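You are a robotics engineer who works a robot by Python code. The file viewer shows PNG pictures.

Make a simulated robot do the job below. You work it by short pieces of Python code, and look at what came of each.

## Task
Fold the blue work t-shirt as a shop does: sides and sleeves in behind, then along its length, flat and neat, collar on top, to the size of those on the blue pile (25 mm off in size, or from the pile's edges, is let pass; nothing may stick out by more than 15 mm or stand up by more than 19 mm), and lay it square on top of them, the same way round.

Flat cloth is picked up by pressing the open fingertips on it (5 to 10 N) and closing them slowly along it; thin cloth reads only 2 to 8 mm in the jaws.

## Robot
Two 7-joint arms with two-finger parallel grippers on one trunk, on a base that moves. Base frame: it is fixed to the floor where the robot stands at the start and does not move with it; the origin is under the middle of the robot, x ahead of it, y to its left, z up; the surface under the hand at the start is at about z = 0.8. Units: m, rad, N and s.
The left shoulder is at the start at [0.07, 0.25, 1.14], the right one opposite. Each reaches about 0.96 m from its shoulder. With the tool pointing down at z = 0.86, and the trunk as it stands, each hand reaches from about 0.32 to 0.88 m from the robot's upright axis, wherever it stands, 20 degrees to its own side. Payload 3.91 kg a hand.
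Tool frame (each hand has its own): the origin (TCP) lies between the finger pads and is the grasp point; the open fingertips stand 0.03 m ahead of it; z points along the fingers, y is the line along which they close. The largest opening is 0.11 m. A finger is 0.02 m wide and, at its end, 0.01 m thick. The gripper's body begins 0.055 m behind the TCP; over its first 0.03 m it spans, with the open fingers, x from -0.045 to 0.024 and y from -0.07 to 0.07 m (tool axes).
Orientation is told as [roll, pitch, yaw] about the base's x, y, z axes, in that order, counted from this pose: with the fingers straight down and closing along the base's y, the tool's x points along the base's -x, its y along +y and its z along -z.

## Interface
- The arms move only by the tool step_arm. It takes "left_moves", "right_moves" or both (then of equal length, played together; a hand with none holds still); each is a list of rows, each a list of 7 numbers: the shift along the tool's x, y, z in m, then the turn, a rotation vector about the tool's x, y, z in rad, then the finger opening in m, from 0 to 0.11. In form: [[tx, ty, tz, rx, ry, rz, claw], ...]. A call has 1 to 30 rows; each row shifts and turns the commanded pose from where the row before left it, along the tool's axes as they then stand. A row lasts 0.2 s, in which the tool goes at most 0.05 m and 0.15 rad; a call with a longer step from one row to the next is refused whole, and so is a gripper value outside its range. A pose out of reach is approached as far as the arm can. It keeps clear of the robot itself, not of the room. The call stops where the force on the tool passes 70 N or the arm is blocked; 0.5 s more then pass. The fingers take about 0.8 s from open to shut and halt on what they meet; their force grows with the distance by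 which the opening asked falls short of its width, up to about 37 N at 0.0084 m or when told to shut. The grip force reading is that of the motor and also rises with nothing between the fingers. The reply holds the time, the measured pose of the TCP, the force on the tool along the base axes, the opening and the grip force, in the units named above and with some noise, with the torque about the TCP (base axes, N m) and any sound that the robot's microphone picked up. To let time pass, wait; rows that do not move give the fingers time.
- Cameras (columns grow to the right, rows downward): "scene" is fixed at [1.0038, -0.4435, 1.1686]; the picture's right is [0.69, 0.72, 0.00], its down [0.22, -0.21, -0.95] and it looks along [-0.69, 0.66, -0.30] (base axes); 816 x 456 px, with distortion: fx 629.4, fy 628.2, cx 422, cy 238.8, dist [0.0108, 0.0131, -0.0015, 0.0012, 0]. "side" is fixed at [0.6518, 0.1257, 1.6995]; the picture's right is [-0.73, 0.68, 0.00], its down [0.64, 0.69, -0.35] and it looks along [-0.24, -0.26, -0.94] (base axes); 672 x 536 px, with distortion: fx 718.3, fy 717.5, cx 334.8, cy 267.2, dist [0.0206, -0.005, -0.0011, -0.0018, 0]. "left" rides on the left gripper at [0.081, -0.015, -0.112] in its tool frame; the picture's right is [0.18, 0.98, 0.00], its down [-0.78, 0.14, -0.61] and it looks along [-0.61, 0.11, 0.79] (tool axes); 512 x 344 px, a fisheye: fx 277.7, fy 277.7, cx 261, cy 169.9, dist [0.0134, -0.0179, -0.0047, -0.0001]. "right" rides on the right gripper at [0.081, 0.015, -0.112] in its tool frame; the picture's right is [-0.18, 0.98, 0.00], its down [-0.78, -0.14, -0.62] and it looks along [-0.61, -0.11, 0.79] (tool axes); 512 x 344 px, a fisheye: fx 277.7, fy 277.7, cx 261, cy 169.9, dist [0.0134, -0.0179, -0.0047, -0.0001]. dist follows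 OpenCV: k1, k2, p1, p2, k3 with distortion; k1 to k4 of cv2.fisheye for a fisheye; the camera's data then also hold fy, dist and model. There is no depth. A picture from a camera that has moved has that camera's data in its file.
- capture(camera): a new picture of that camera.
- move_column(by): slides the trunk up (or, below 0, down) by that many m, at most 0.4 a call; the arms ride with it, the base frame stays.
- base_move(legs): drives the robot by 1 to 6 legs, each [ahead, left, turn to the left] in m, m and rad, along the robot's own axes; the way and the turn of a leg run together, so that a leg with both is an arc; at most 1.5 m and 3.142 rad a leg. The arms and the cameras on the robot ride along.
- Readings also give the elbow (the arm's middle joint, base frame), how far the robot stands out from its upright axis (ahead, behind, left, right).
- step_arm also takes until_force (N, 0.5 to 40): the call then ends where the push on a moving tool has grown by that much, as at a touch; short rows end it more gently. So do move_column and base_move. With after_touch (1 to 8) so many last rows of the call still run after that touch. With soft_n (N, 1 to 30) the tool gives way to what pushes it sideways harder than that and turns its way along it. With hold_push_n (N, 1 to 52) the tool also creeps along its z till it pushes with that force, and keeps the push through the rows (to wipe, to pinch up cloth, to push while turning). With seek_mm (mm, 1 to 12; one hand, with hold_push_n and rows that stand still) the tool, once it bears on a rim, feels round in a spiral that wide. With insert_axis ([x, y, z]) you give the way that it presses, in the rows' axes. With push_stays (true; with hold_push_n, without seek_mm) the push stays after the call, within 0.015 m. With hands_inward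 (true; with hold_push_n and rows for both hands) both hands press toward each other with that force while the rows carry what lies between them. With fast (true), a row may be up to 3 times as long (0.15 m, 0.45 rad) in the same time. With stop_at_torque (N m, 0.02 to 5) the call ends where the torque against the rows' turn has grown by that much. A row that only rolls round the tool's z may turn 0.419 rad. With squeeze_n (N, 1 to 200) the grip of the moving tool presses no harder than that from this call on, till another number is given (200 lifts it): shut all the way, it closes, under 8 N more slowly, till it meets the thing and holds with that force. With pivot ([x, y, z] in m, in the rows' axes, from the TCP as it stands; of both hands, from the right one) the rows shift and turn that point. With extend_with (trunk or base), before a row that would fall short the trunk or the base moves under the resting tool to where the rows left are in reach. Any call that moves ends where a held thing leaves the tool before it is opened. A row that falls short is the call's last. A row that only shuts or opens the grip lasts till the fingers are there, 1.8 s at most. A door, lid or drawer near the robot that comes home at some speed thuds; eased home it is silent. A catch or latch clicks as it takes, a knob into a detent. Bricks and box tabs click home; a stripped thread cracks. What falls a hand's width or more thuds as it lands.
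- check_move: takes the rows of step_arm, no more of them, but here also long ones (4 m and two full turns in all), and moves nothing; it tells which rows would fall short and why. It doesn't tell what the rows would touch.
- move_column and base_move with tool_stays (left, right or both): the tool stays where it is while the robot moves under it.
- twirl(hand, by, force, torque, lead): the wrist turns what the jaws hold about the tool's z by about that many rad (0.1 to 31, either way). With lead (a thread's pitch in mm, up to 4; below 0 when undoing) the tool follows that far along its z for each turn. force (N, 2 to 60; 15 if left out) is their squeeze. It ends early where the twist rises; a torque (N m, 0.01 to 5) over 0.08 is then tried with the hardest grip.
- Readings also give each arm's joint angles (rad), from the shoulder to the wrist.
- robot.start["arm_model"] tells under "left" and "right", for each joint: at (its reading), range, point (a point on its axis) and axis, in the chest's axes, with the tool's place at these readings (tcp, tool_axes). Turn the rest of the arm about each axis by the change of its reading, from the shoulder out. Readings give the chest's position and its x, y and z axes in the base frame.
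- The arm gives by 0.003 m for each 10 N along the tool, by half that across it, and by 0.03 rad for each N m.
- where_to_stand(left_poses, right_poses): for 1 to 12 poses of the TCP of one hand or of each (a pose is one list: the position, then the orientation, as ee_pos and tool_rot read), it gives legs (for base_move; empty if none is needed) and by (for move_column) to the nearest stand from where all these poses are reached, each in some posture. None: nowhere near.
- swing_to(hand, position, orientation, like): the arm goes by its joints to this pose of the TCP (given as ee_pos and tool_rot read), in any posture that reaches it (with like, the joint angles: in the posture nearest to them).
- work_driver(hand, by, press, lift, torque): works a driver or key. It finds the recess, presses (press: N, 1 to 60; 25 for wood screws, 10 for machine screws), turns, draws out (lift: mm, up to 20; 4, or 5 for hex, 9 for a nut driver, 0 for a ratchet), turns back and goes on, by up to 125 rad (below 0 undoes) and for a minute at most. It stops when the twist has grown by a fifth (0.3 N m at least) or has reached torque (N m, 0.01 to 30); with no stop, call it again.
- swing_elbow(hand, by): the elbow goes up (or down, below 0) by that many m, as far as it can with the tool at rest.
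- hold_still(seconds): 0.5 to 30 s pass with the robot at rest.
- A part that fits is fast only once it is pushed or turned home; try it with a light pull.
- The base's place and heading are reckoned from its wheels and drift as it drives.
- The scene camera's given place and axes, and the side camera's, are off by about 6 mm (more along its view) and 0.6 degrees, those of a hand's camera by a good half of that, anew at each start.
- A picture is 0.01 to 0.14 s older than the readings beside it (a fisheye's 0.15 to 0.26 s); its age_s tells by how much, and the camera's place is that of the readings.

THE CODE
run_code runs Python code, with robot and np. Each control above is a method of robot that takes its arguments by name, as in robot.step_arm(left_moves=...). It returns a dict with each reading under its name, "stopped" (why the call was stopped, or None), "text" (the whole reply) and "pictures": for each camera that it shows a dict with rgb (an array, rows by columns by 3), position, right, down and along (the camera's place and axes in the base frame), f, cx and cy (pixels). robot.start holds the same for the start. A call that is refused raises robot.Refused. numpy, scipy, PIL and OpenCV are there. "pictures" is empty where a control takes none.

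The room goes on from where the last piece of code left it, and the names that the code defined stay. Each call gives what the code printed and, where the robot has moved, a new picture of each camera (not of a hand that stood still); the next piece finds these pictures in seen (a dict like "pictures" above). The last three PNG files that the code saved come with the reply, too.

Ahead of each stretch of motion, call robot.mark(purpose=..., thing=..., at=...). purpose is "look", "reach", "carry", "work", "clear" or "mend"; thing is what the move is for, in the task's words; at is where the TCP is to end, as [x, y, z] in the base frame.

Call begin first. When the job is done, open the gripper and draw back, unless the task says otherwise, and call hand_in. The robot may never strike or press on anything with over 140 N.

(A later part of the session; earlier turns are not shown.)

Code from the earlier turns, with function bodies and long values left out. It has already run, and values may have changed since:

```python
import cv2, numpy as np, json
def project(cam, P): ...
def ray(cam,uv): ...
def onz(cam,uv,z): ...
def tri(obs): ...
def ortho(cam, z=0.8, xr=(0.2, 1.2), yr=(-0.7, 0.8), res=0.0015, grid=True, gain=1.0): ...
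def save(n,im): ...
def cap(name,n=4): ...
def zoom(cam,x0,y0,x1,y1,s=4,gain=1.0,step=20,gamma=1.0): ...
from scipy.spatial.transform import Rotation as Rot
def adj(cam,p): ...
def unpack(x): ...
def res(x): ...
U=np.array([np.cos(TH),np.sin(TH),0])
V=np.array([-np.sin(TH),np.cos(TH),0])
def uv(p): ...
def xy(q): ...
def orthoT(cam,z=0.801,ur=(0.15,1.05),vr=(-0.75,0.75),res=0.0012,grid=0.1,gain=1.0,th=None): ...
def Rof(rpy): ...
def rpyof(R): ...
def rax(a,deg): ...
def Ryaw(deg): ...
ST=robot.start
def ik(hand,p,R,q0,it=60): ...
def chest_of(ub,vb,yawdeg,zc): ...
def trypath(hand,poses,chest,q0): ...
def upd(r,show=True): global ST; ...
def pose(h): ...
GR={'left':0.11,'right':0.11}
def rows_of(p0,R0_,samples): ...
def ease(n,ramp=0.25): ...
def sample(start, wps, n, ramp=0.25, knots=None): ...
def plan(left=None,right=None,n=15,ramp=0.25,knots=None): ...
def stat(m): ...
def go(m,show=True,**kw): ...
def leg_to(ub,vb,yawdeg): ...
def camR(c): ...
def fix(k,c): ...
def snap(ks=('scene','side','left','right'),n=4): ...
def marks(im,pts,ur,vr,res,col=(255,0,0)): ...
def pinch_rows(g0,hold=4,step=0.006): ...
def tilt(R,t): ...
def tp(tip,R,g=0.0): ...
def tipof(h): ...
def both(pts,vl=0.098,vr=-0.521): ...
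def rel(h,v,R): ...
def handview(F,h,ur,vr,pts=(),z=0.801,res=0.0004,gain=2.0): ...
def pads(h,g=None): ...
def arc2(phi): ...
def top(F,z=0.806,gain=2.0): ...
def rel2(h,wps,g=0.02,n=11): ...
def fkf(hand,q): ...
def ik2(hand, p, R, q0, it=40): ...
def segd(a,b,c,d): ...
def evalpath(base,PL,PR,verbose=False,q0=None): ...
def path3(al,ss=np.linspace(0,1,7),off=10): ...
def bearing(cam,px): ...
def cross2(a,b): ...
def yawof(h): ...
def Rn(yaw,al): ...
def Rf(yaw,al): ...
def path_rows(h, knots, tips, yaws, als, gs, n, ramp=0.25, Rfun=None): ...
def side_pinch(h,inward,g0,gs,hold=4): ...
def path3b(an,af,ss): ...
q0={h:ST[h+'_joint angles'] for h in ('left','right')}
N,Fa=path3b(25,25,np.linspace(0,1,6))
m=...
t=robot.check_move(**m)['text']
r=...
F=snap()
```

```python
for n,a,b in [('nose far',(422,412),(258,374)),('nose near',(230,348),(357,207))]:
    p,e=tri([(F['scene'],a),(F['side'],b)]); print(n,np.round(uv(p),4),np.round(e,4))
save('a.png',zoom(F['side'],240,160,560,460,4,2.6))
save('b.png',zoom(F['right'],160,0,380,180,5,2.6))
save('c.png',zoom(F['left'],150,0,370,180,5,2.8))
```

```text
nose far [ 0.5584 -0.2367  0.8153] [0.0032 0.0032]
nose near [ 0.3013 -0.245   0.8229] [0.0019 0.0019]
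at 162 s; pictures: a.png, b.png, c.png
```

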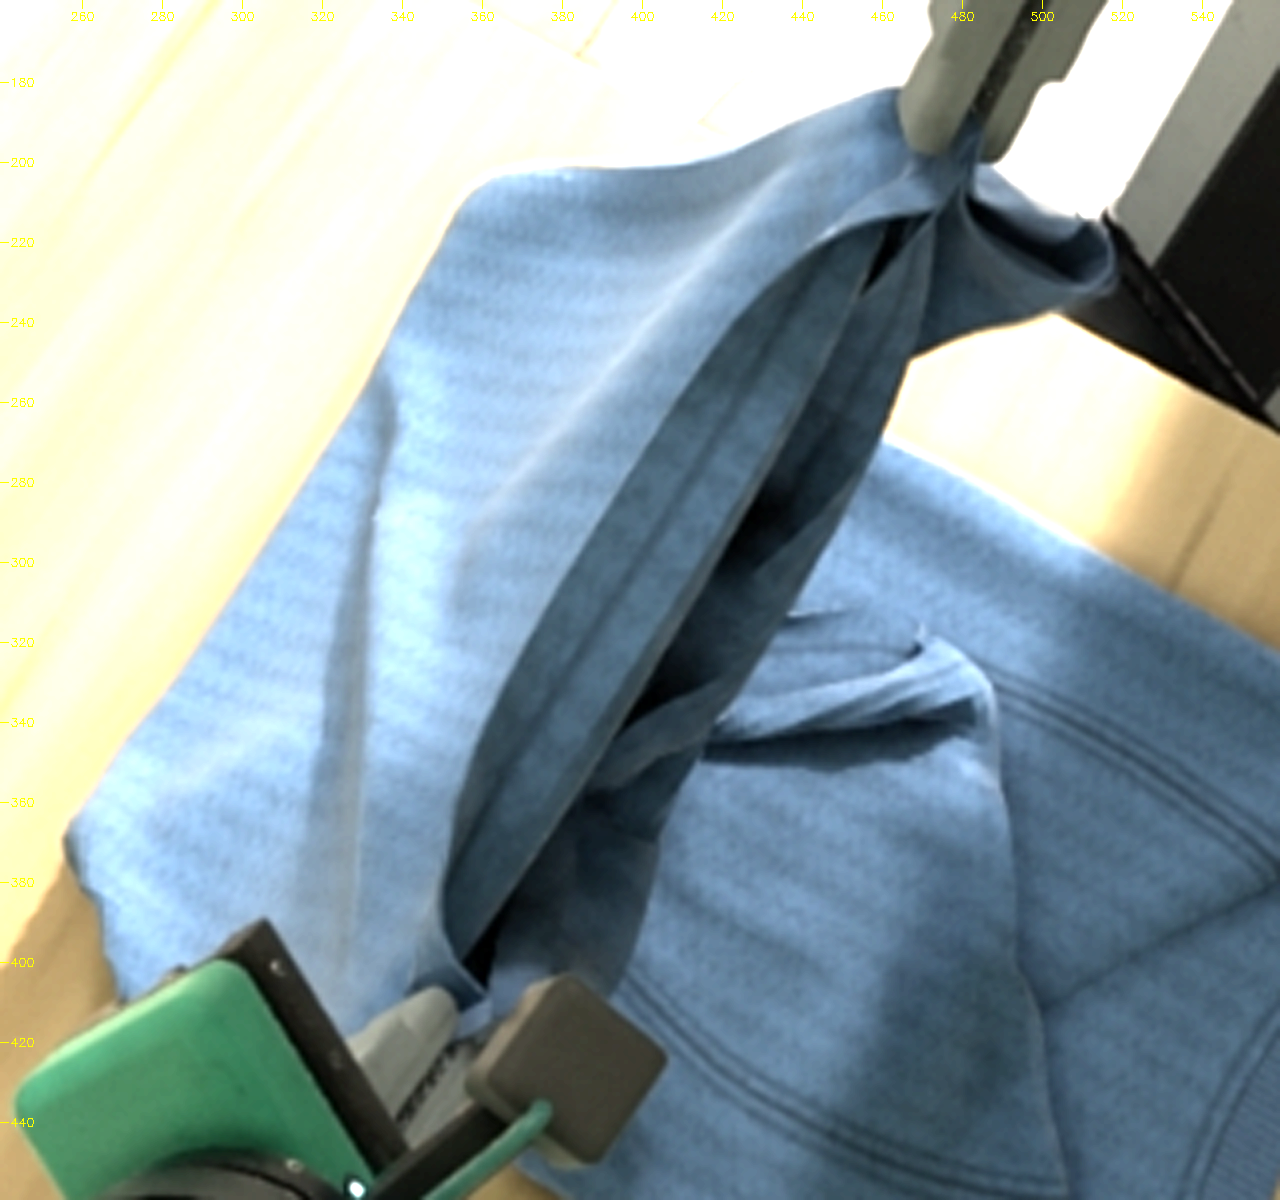

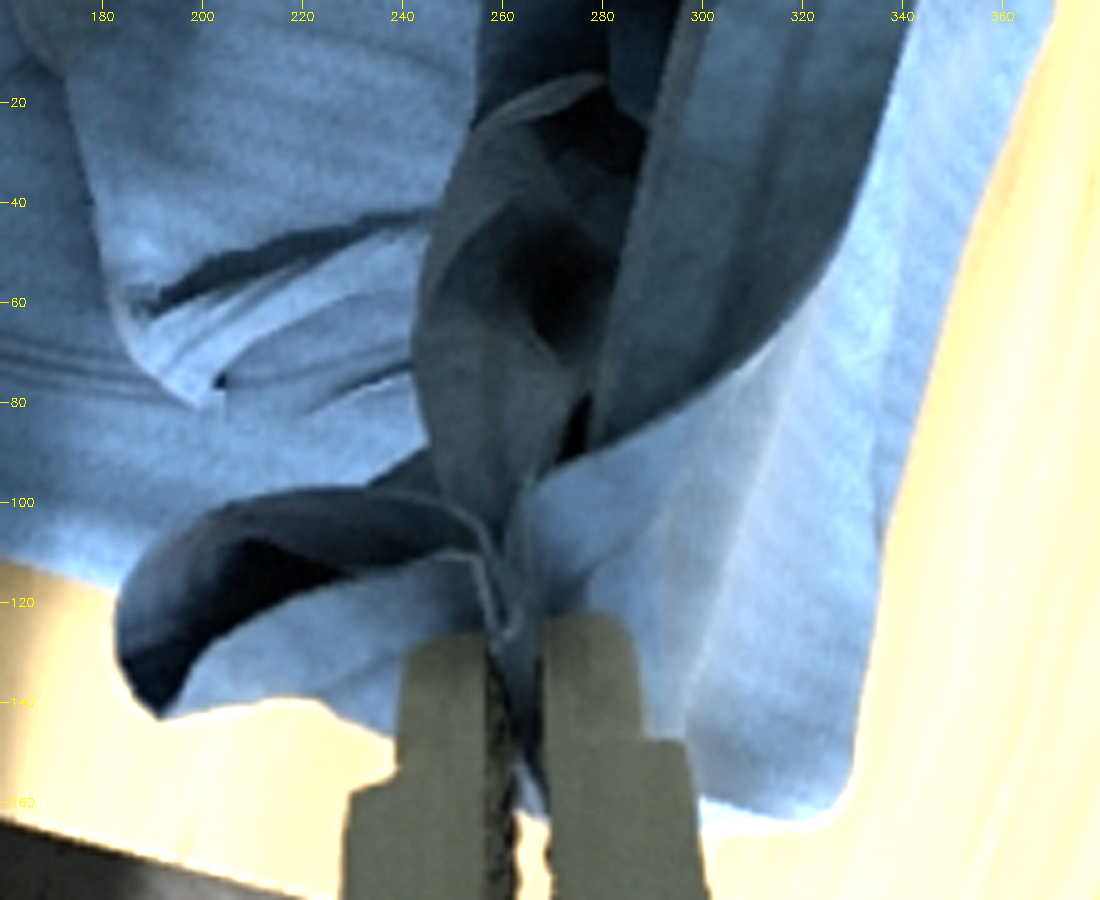

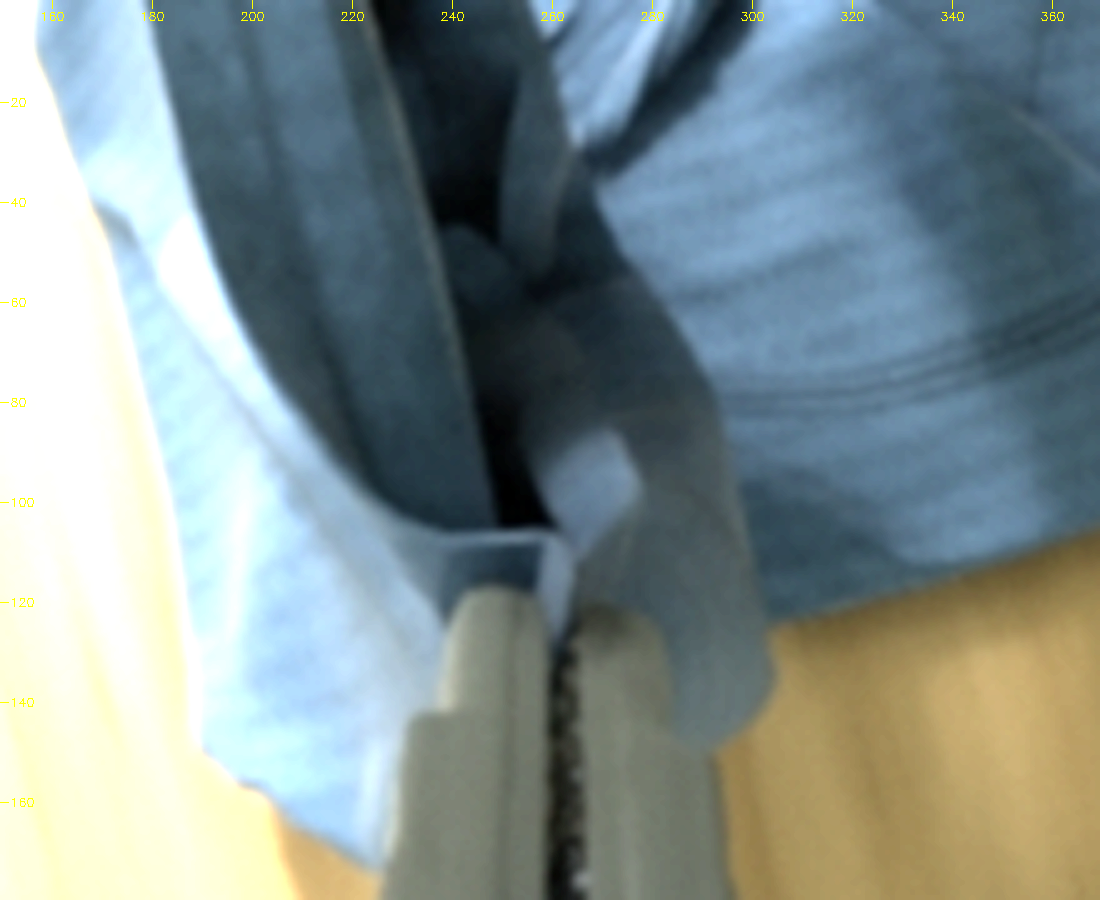

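```python
def Rt(yaw,t,al=0):  # t>0: fingers point toward +v ; al>0: fingers point toward +u
    return rax(U,t)@rax(V,-al)@Ryaw(yaw)
print(uv(Rt(0,30)[:,2]))
def pathN(pts,al=5):
    return [tp((0.515,v,0.8+h),Rt(-180,t,-al)) for v,h,t in pts],[tp((0.36,v,0.8+h),Rt(0,t,al)) for v,h,t in pts]
P1=[(-0.51,0.0,0),(-0.42,0.14,0),(-0.33,0.25,0)]
for z in (1.36,1.42):
  for b in [(0,-0.215,-27),(0,-0.28,-27),(0.04,-0.28,-27),(0.04,-0.215,-35),(0,-0.35,-15)]:
    e,d,bd,j=evalpath(b+(z,),*pathN(P1)); print('first',b,z,'e %.3f arms %.2f body %.3f'%(e,d,bd),j)
for z in (1.36,1.42):
  for b in [(0,0,-27),(0.05,0.04,-27),(0.05,0.04,-35),(0.1,0.08,-35),(0.1,0.08,-45)]:
   for T in (25,45):
    P2=[(-0.11,0.25,0),(-0.02,0.14,-T/2),(0.09,0.03,-T)]
    e,d,bd,j=evalpath(b+(z,),*pathN(P2)); print('second',b,z,T,'e %.3f arms %.2f body %.3f'%(e,d,bd),j)
```

```text
[-2.58817991e-18  5.00000000e-01 -8.66025404e-01]
first (0, -0.215, -27) 1.36 e 0.000 arms 0.16 body 0.196 {'left': array([-1.67, -1.67, -1.44]), 'right': array([0.93, 0.93, 1.36])}
first (0, -0.28, -27) 1.36 e 0.000 arms 0.16 body 0.166 {'left': array([-1.58, -1.58, -1.45]), 'right': array([1.04, 1.04, 1.43])}
first (0.04, -0.28, -27) 1.36 e 0.000 arms 0.16 body 0.131 {'left': array([-1.46, -1.46, -1.33]), 'right': array([1.1 , 1.1 , 1.51])}
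first (0.04, -0.215, -35) 1.36 e 0.000 arms 0.16 body 0.152 {'left': array([-1.42, -1.42, -1.26]), 'right': array([0.88, 0.88, 1.34])}
first (0, -0.35, -15) 1.36 e 0.000 arms 0.16 body 0.164 {'left': array([-1.69, -1.69, -1.59]), 'right': array([1.3 , 1.3 , 1.62])}
first (0, -0.215, -27) 1.42 e 0.000 arms 0.16 body 0.196 {'left': array([-1.78, -1.78, -1.44]), 'right': array([0.89, 0.89, 1.31])}
first (0, -0.28, -27) 1.42 e 0.000 arms 0.16 body 0.166 {'left': array([-1.67, -1.67, -1.47]), 'right': array([1.  , 1.  , 1.37])}
first (0.04, -0.28, -27) 1.42 e 0.000 arms 0.16 body 0.131 {'left': array([-1.53, -1.53, -1.35]), 'right': array([1.06, 1.06, 1.44])}
first (0.04, -0.215, -35) 1.42 e 0.000 arms 0.16 body 0.152 {'left': array([-1.51, -1.51, -1.25]), 'right': array([0.84, 0.84, 1.28])}
first (0, -0.35, -15) 1.42 e 0.000 arms 0.16 body 0.164 {'left': array([-1.78, -1.78, -1.61]), 'right': array([1.26, 1.26, 1.56])}
second (0, 0, -27) 1.36 25 e 0.056 arms 0.16 body 0.116 {'left': array([-1.44, -2.06, -1.44]), 'right': array([1.4 , 0.99, 1.5 ])}
second (0, 0, -27) 1.36 45 e 0.095 arms 0.16 body 0.119 {'left': array([-1.44, -3.17, -1.44]), 'right': array([1.4 , 0.7 , 1.52])}
second (0.05, 0.04, -27) 1.36 25 e 0.000 arms 0.16 body 0.103 {'left': array([-1.29, -1.65, -1.29]), 'right': array([1.44, 1.34, 1.58])}
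second (0.05, 0.04, -27) 1.36 45 e 0.076 arms 0.16 body 0.088 {'left': array([-1.29, -1.69, -1.29]), 'right': array([1.44, 1.33, 1.62])}
second (0.05, 0.04, -35) 1.36 25 e 0.012 arms 0.16 body 0.085 {'left': array([-1.22, -1.49, -1.22]), 'right': array([1.34, 0.77, 1.49])}
second (0.05, 0.04, -35) 1.36 45 e 0.059 arms 0.16 body 0.065 {'left': array([-1.22, -1.56, -1.22]), 'right': array([1.34, 0.59, 1.52])}
second (0.1, 0.08, -35) 1.36 25 e 0.000 arms 0.16 body 0.067 {'left': array([-1.07, -1.13, -1.07]), 'right': array([1.35, 1.35, 1.54])}
second (0.1, 0.08, -35) 1.36 45 e 0.070 arms 0.16 body 0.047 {'left': array([-1.07, -1.08, -0.9 ]), 'right': array([1.35, 1.35, 1.59])}
second (0.1, 0.08, -45) 1.36 25 e 0.005 arms 0.16 body 0.047 {'left': array([-0.98, -0.99, -0.84]), 'right': array([1.22, 1.17, 1.42])}
second (0.1, 0.08, -45) 1.36 45 e 0.014 arms 0.16 body 0.022 {'left': array([-0.98, -0.98,  0.28]), 'right': array([1.22, 0.47, 1.48])}
second (0, 0, -27) 1.42 25 e 0.072 arms 0.16 body 0.132 {'left': array([-1.45, -2.12, -1.45]), 'right': array([1.36, 0.95, 1.45])}
second (0, 0, -27) 1.42 45 e 0.109 arms 0.16 body 0.122 {'left': array([-1.45, -3.28, -1.45]), 'right': array([1.36, 1.01, 1.46])}
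second (0.05, 0.04, -27) 1.42 25 e 0.000 arms 0.16 body 0.106 {'left': array([-1.3, -1.6, -1.3]), 'right': array([1.39, 1.28, 1.51])}
second (0.05, 0.04, -27) 1.42 45 e 0.045 arms 0.16 body 0.092 {'left': array([-1.3 , -1.67, -1.3 ]), 'right': array([1.39, 0.84, 1.54])}
second (0.05, 0.04, -35) 1.42 25 e 0.017 arms 0.16 body 0.087 {'left': array([-1.22, -1.38, -1.22]), 'right': array([1.29, 0.82, 1.42])}
second (0.05, 0.04, -35) 1.42 45 e 0.074 arms 0.16 body 0.070 {'left': array([-1.22, -1.38, -1.22]), 'right': array([1.29, 0.67, 1.46])}
second (0.1, 0.08, -35) 1.42 25 e 0.000 arms 0.16 body 0.069 {'left': array([-1.07, -1.07, -1.03]), 'right': array([1.3 , 1.3 , 1.46])}
second (0.1, 0.08, -35) 1.42 45 e 0.018 arms 0.16 body 0.054 {'left': array([-1.07, -1.07, -0.87]), 'right': array([1.3 , 0.71, 1.51])}
second (0.1, 0.08, -45) 1.42 25 e 0.000 arms 0.16 body 0.050 {'left': array([-0.98, -0.98, -0.7 ]), 'right': array([1.17, 1.14, 1.35])}
second (0.1, 0.08, -45) 1.42 45 e 0.028 arms 0.16 body 0.035 {'left': array([-0.98, -0.98, -0.05]), 'right': array([1.17, 0.72, 1.4 ])}
at 162 s; pictures: none, as the robot has not moved
```

```python
robot.mark(purpose='mend',thing='blue work t-shirt, lay the hem back to take it through all layers',at=[float(a) for a in xy([0.56,-0.52,0.84])])
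m=dict(left_moves=path_rows('left',[0,1],[tipof('left'),(0.571,-0.128,1.068)],[-30,5],[34,22],[0,0],8,0.25,Rf),
       right_moves=path_rows('right',[0,1],[tipof('right'),(0.304,-0.130,1.068)],[210,175],[28,20],[0,0],8,0.25,Rn))
stat(m); t=robot.check_move(**m)['text']; print(t)
if 'every row' in t:
    r=go(m,False)
    r=upd(robot.base_move(legs=[leg_to(0.003,-0.222,-27)]))
F=snap()
save('a.png',zoom(F['side'],100,40,500,440,3,2.4))
```

```text
left_moves 8 max step 0.009 m 0.108 rad
right_moves 8 max step 0.008 m 0.104 rad
every row is in reach
t 166.7 stopped: None
  left uvz [ 0.582  -0.3418  1.0956] rpy [ 2.1 21.9 22. ] F [-0.7  0.3 -0.6] open 0.0022 grip 37.0 q [ 1.31  0.59 -1.7   1.47  1.76 -1.36  1.38]
  right uvz [ 0.2934 -0.345   1.0959] rpy [  -1.8   20.1 -168.5] F [-0.2  0.3 -0.3] open 0.0047 grip 3.9 q [ 1.37  0.15 -2.11  2.26  0.68 -1.38 -1.2 ]
  base [0.0681, -0.2158, -0.176] chest [0.0719, -0.2151, 1.4786]
at 167 s; pictures: scene, right, left, side, a.png
```

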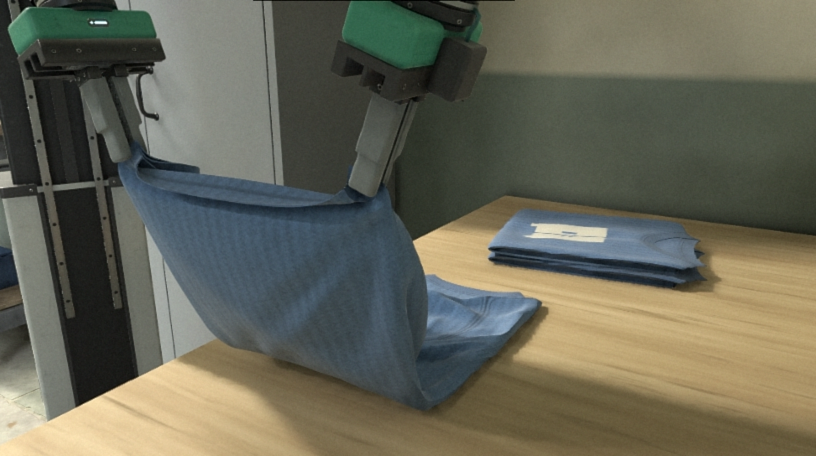

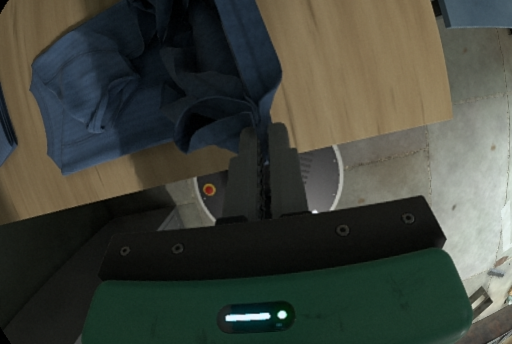

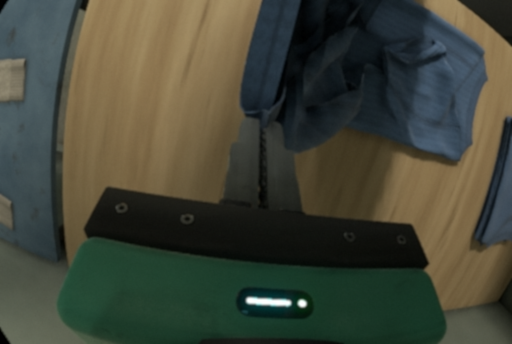

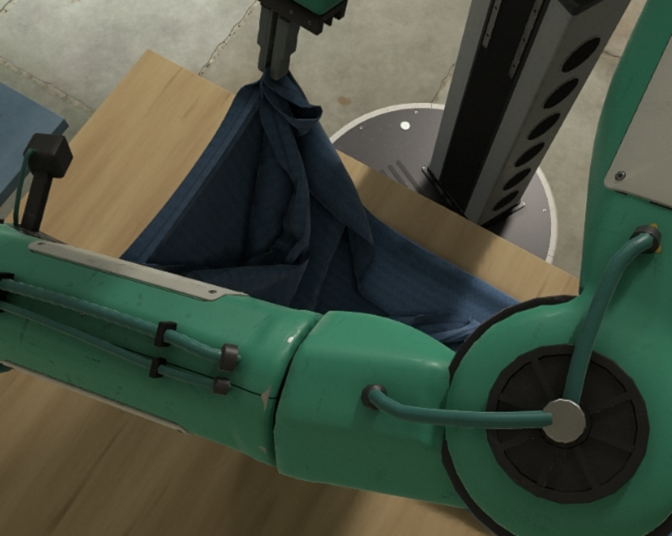

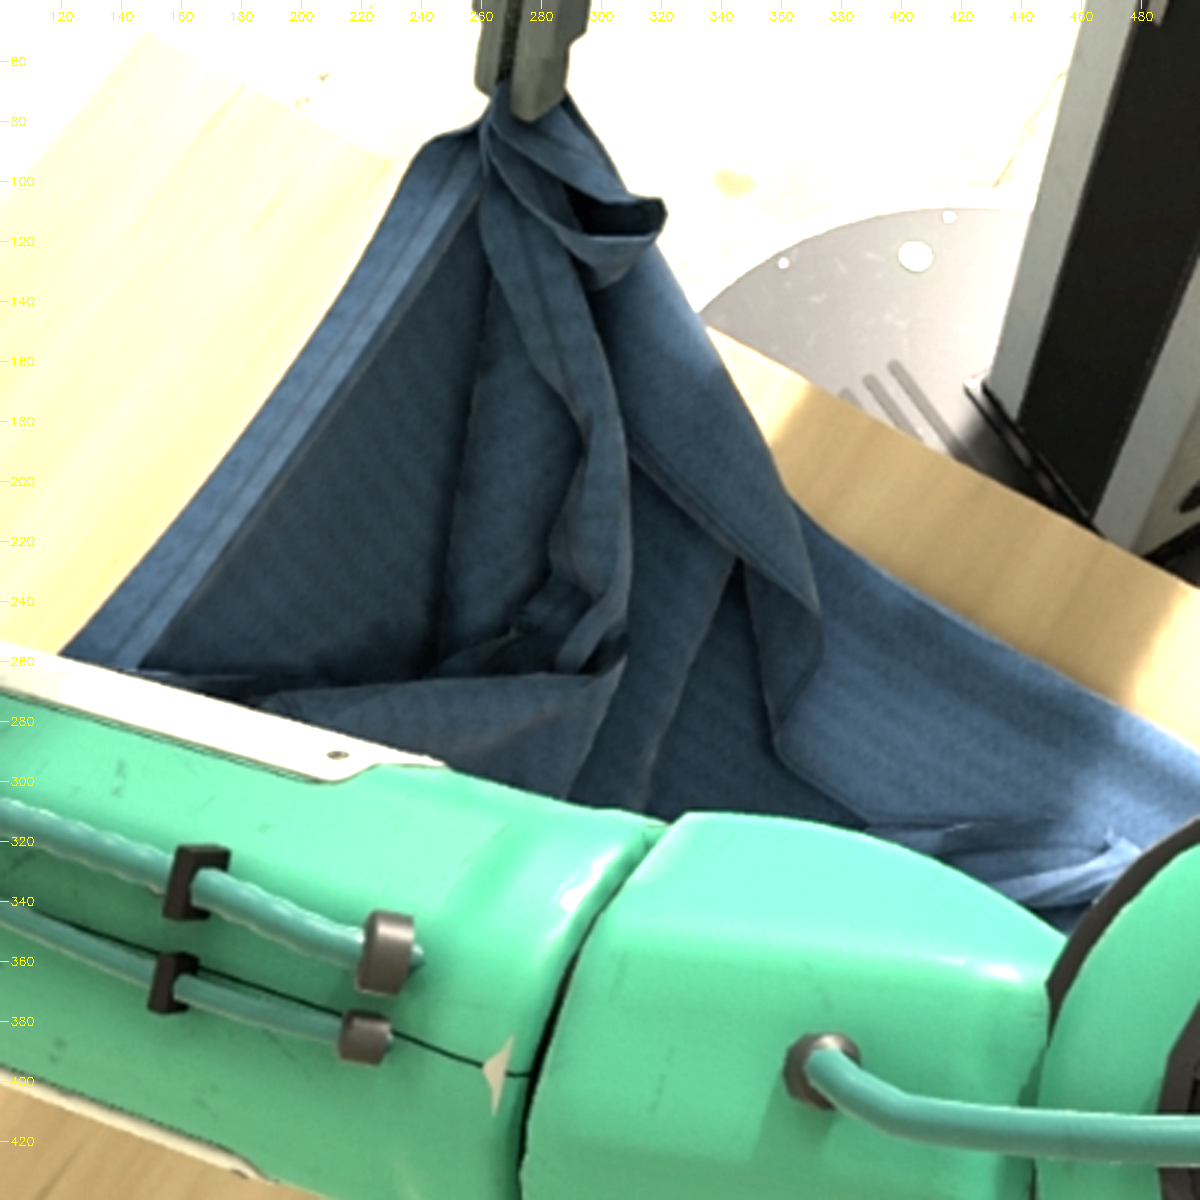

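```python
print(GR, ST.keys() if hasattr(ST,'keys') else type(ST))
F=snap(['scene','side','left','right'],3)
from PIL import Image
save('a.png',F['scene']['rgb']); save('b.png',F['side']['rgb'])
save('c.png',np.hstack([F['left']['rgb'],F['right']['rgb']]))
```

```text
{'left': 0.0, 'right': 0.0} dict_keys(['stopped', 'text', 'time_s', 'left_ee_pos', 'left_tool_rot', 'left_contact_force', 'left_ft_torque', 'left_opening', 'left_grasp_force', 'left_joint angles', 'left_elbow', 'right_ee_pos', 'right_tool_rot', 'right_contact_force', 'right_ft_torque', 'right_opening', 'right_grasp_force', 'right_joint angles', 'right_elbow', 'trunk travel left (down, up)', 'robot x, y, heading', 'stands out', 'chest position', 'chest axes', 'pictures'])
at 167 s; pictures: a.png, b.png, c.png
```

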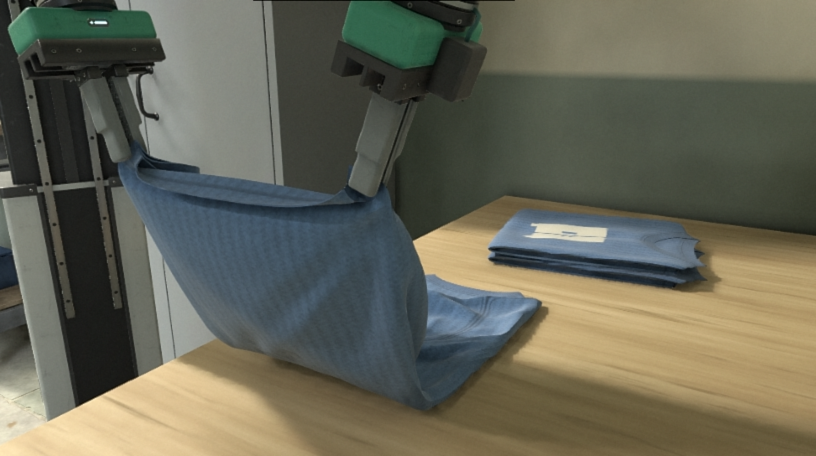

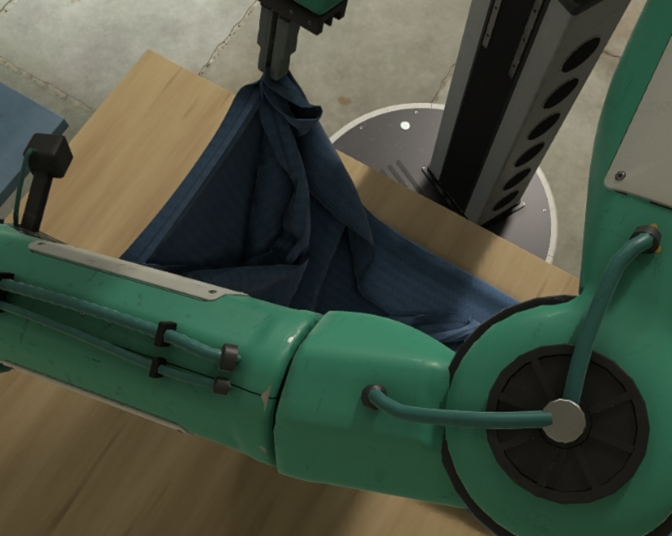

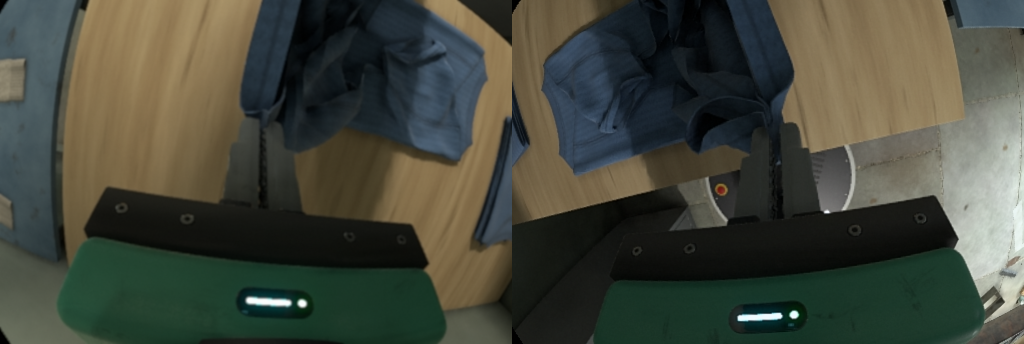

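```python
print(tipof('left'),tipof('right'),yawof('left'),yawof('right'))
for h,Rg in (('left',Rf(5,22)),('right',Rn(175,20))):
    print(h,np.degrees(Rot.from_matrix(pose(h)[1]@Rg.T).magnitude()))
tl,tr=tipof('left'),tipof('right')
kn=[0,0.42,1]
PL=[tp(t,Rf(y,a)) for t,y,a in ((tl,5,22),((0.568,-0.42,0.96),35,16),((0.565,-0.48,0.87),65,10),((0.562,-0.525,0.808),85,5))]
PR=[tp(t,Rn(y,a)) for t,y,a in ((tr,175,20),((0.306,-0.42,0.96),145,15),((0.31,-0.48,0.87),115,10),((0.313,-0.525,0.808),95,5))]
q0={h:np.array(ST[h+'_joint angles']) for h in GR}
for cz in (1.42,1.38,1.34):
    print(cz,evalpath((0.003,-0.222,-27,cz),PL,PR,False,q0))
```

```text
[ 0.57077061 -0.34176747  1.06778041] [ 0.30373849 -0.34500843  1.06774265] 5.501579333023611 174.99311245202492
left 0.10618507879148181
right 0.3557899798897482
1.42 (np.float64(0.00018749093981422347), np.float64(0.2541992688159713), np.float64(0.09672125560004866), {'left': array([1.41, 1.41, 2.66]), 'right': array([-1.22, -1.22, -0.61])})
1.38 (np.float64(0.00018543182741126744), np.float64(0.2542392955071279), np.float64(0.09672658097952516), {'left': array([1.44, 1.44, 2.77]), 'right': array([-1.23, -1.23, -0.6 ])})
1.34 (np.float64(0.0003634025498926396), np.float64(0.2542502891148929), np.float64(0.09672706764786557), {'left': array([1.46, 1.46, 2.84]), 'right': array([-1.24, -1.24, -0.59])})
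at 167 s; pictures: none, as the robot has not moved
```

```python
robot.mark(purpose='mend',thing='blue work t-shirt (lay the hem back flat)',at=[float(x) for x in xy([0.562,-0.525,0.838])])
r=upd(robot.move_column(by=-0.07,tool_stays='both'))
tl,tr=tipof('left'),tipof('right')
kn=[0,0.45,0.78,1]
m={'left_moves':path_rows('left',kn,[tl,(0.568,-0.42,0.96),(0.565,-0.485,0.87),(0.562,-0.525,0.809)],[yawof('left'),38,68,85],[22,16,10,5],[0,0,0,0],18,0.25,Rf),
   'right_moves':path_rows('right',kn,[tr,(0.306,-0.42,0.96),(0.31,-0.485,0.87),(0.313,-0.525,0.810)],[yawof('right')%360,142,112,95],[20,15,10,5],[0,0,0,0],18,0.25,Rn)}
stat(m); c=robot.check_move(**m)['text']; print(c)
if 'every row is in reach' in c:
    go(m)
    F=snap(); save('a.png',top(F)); save('b.png',np.hstack([F['left']['rgb'],F['right']['rgb']]))
```

```text
t 168.8 stopped: None
  left uvz [ 0.5822 -0.3398  1.0964] rpy [ 2.  22.  22.1] F [-0.5  0.1 -0.3] open 0.0022 grip 37.0 q [ 1.4   0.63 -1.66  1.55  1.82 -1.45  1.44]
  right uvz [ 0.2931 -0.3433  1.0963] rpy [  -1.6   20.1 -168.5] F [ 0.   0.5 -0.3] open 0.0047 grip 4.4 q [ 1.48  0.16 -1.98  2.36  0.86 -1.44 -1.2 ]
  base [0.068, -0.2157, -0.176] chest [0.0708, -0.2129, 1.4079]
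left_moves 18 max step 0.025 m 0.125 rad
right_moves 18 max step 0.025 m 0.124 rad
every row is in reach
t 173.7 stopped: None
  left uvz [ 0.5645 -0.5252  0.8376] rpy [  4.9   0.2 101.2] F [ 0.4 -0.1  0.4] open 0.0022 grip 37.0 q [ 1.08 -0.05 -1.83  0.67  1.5  -1.08  2.73]
  right uvz [ 0.3116 -0.5252  0.839 ] rpy [ -4.9   0.4 111.6] F [-0.6  0.5  1.1] open 0.0035 grip 37.2 q [ 0.98  0.59 -1.92  1.8   0.77 -1.05 -0.6 ]
  base [0.068, -0.2157, -0.176] chest [0.0705, -0.2152, 1.4096]
at 174 s; pictures: scene, right, left, side, a.png, b.png
```

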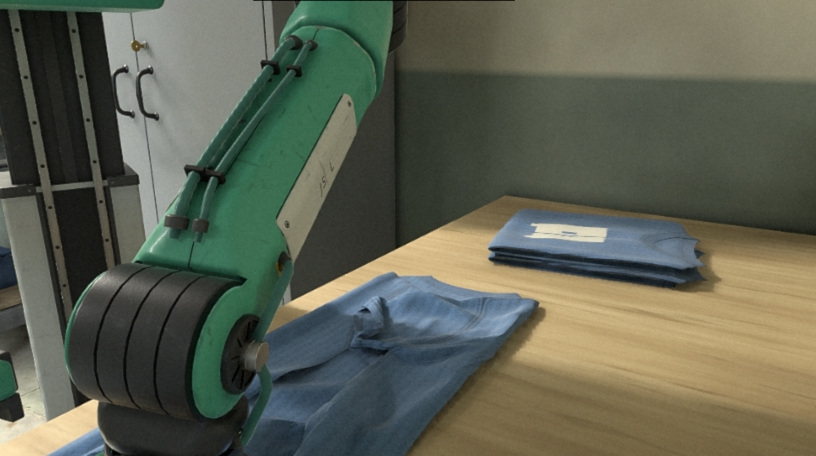

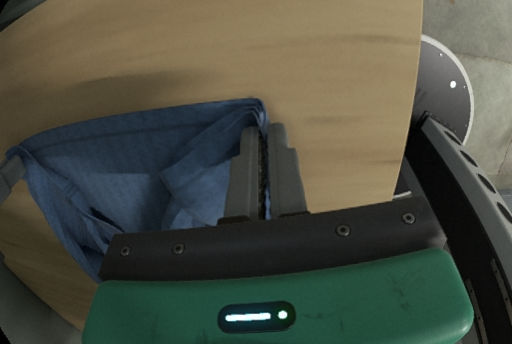

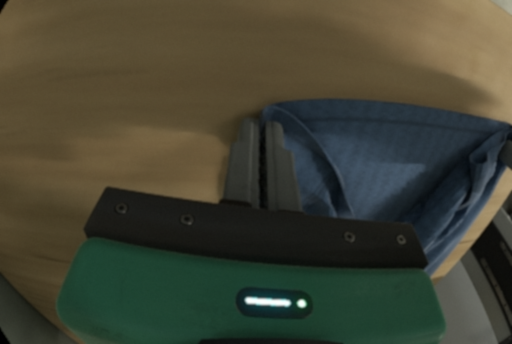

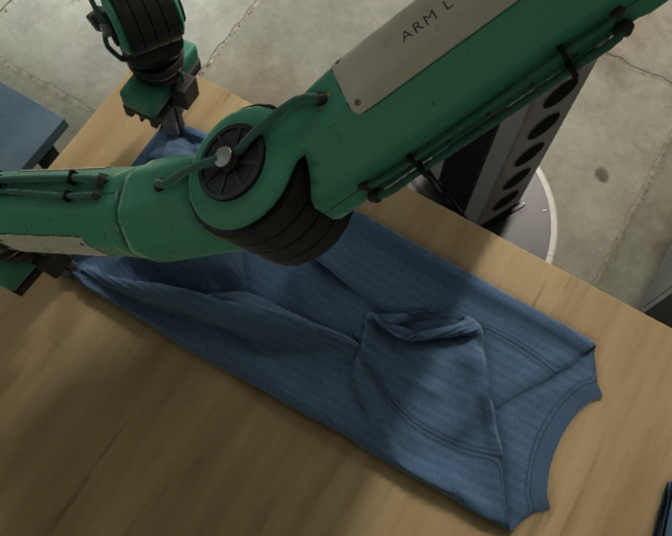

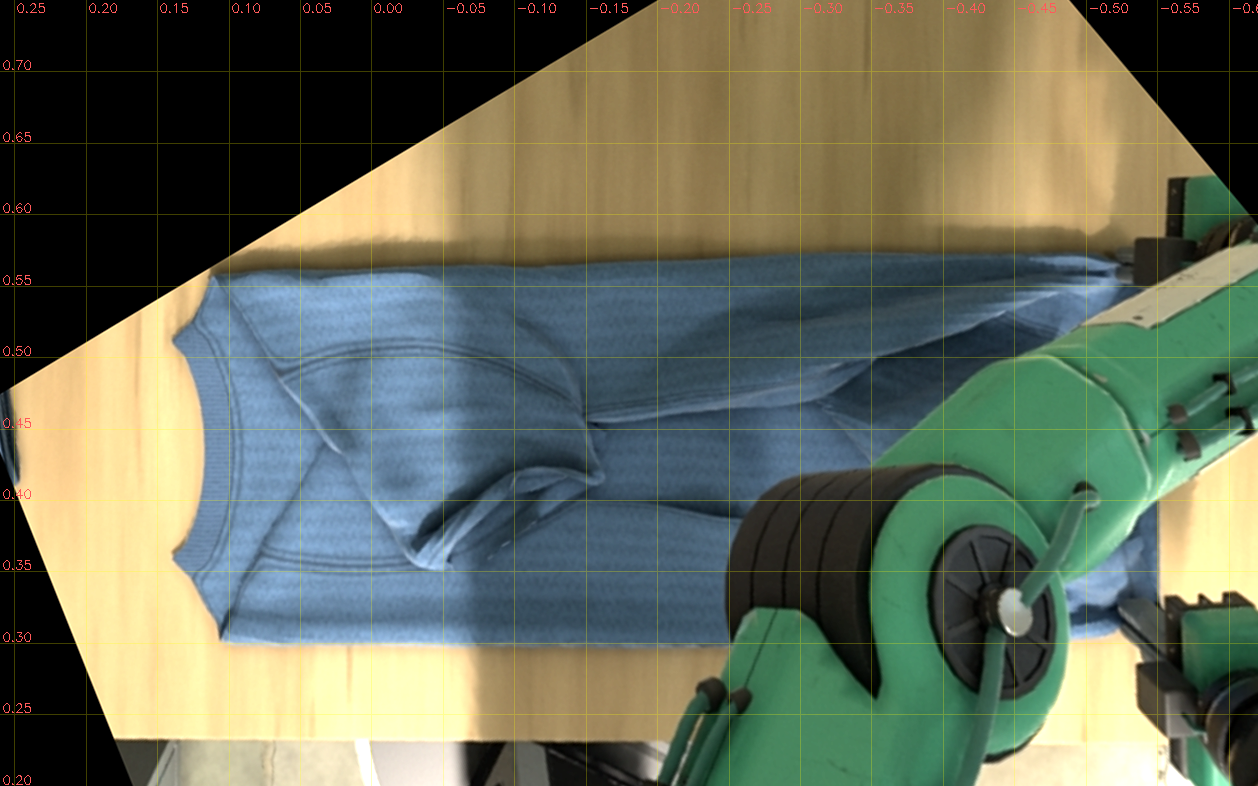

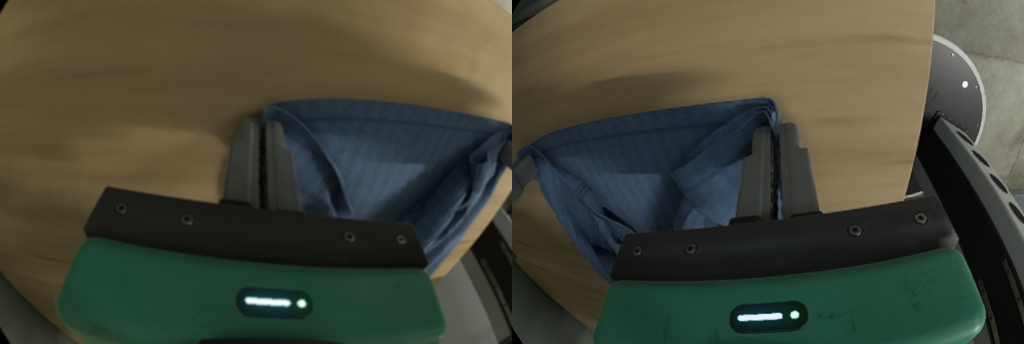

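```python
robot.mark(purpose='mend',thing='blue work t-shirt (let go of the far hem corner, go over the rucked flap)',at=[float(x) for x in xy([0.56,-0.36,0.99])])
p,R=pose('left')
m={'left_moves':rel2('left',[(p+np.array([0.008,0,0.05]),R,0.025),(np.array([0.56,-0.36,0.99]),Ryaw(70),0.04)],0.02,11)}
stat(m); c=robot.check_move(**m)['text']; print(c)
if 'every row is in reach' in c:
    go(m)
    F=snap(); save('a.png',top(F)); save('b.png',handview(F,'left',(0.25,0.65),(-0.62,-0.2),res=0.0005,z=0.806))
```

```text
left_moves 13 max step 0.037 m 0.058 rad
every row is in reach
t 177.5 stopped: None
  left uvz [ 0.5595 -0.3595  0.9896] rpy [ 0.   0.  86.8] F [-0.2  0.2  0.3] open 0.0382 grip 0.0 q [ 1.39  0.52 -1.93  1.66  1.35 -1.14  2.9 ]
  right uvz [ 0.3117 -0.5244  0.8393] rpy [ -4.9   0.5 111.6] F [-0.6  0.5  0.8] open 0.0035 grip 36.9 q [ 0.98  0.59 -1.92  1.8   0.77 -1.05 -0.6 ]
  base [0.068, -0.2157, -0.176] chest [0.0703, -0.2138, 1.4095]
at 178 s; pictures: scene, left, side, a.png, b.png
```

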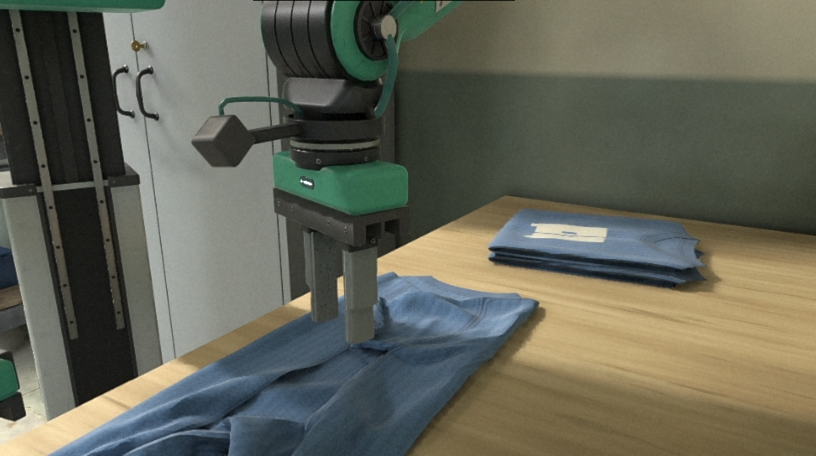

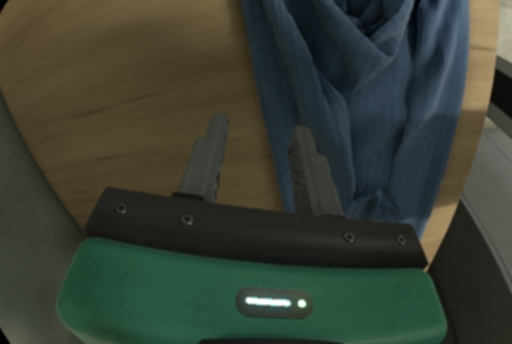

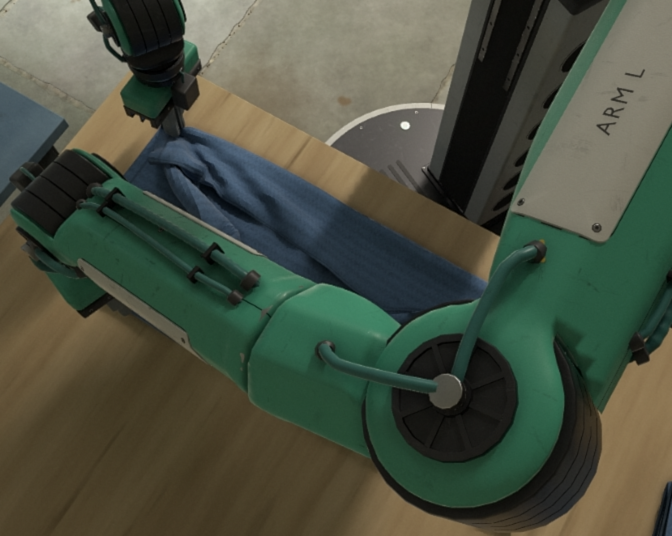

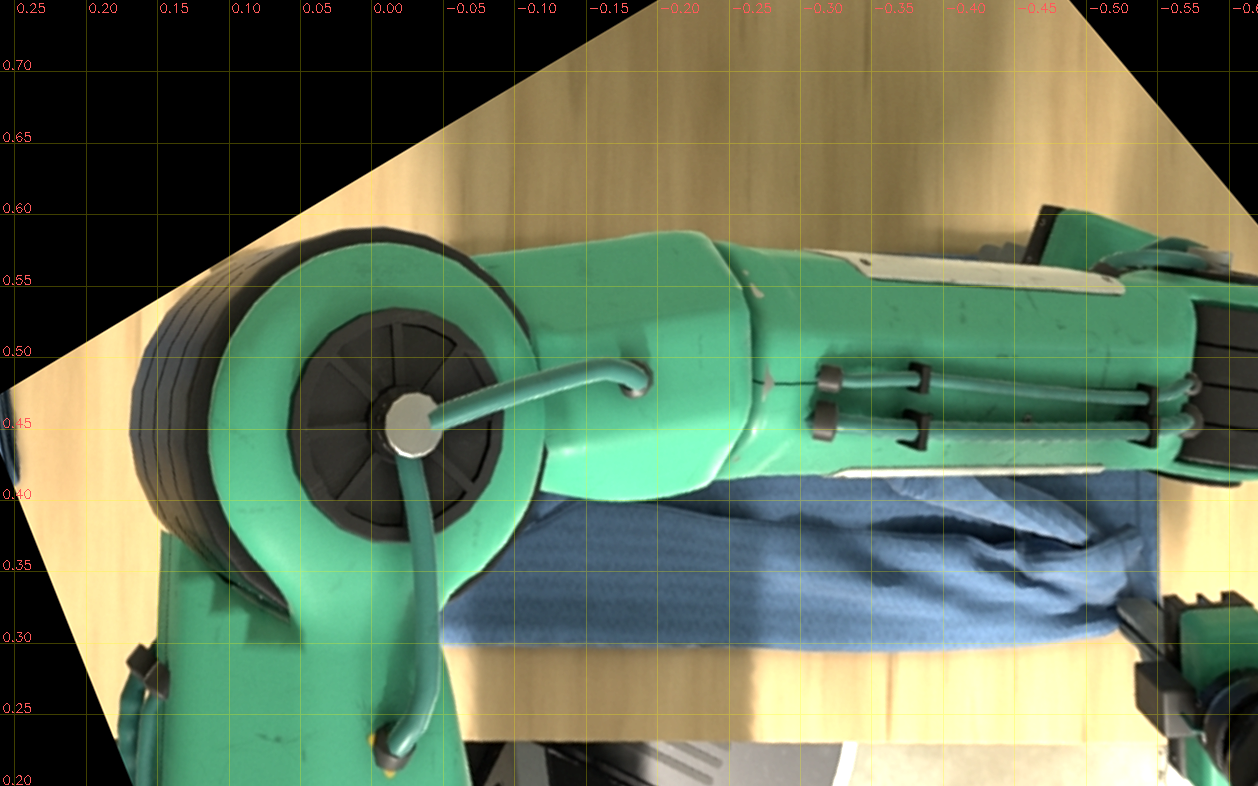

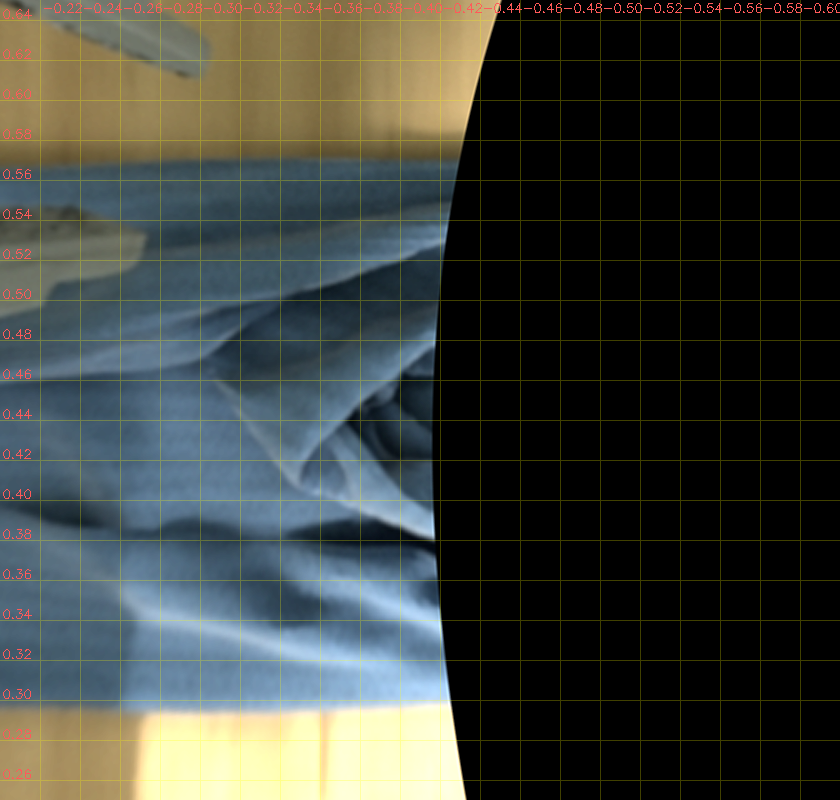

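```python
F=snap(n=8)
save('a.png',zoom(F['right'],0,100,300,320,4,2.2,20,0.9))
save('b.png',zoom(F['scene'],40,330,440,456,3,1.6,20))
save('c.png',zoom(F['left'],230,0,480,170,5,2.5,20,0.9))
```

```text
at 178 s; pictures: a.png, b.png, c.png
```

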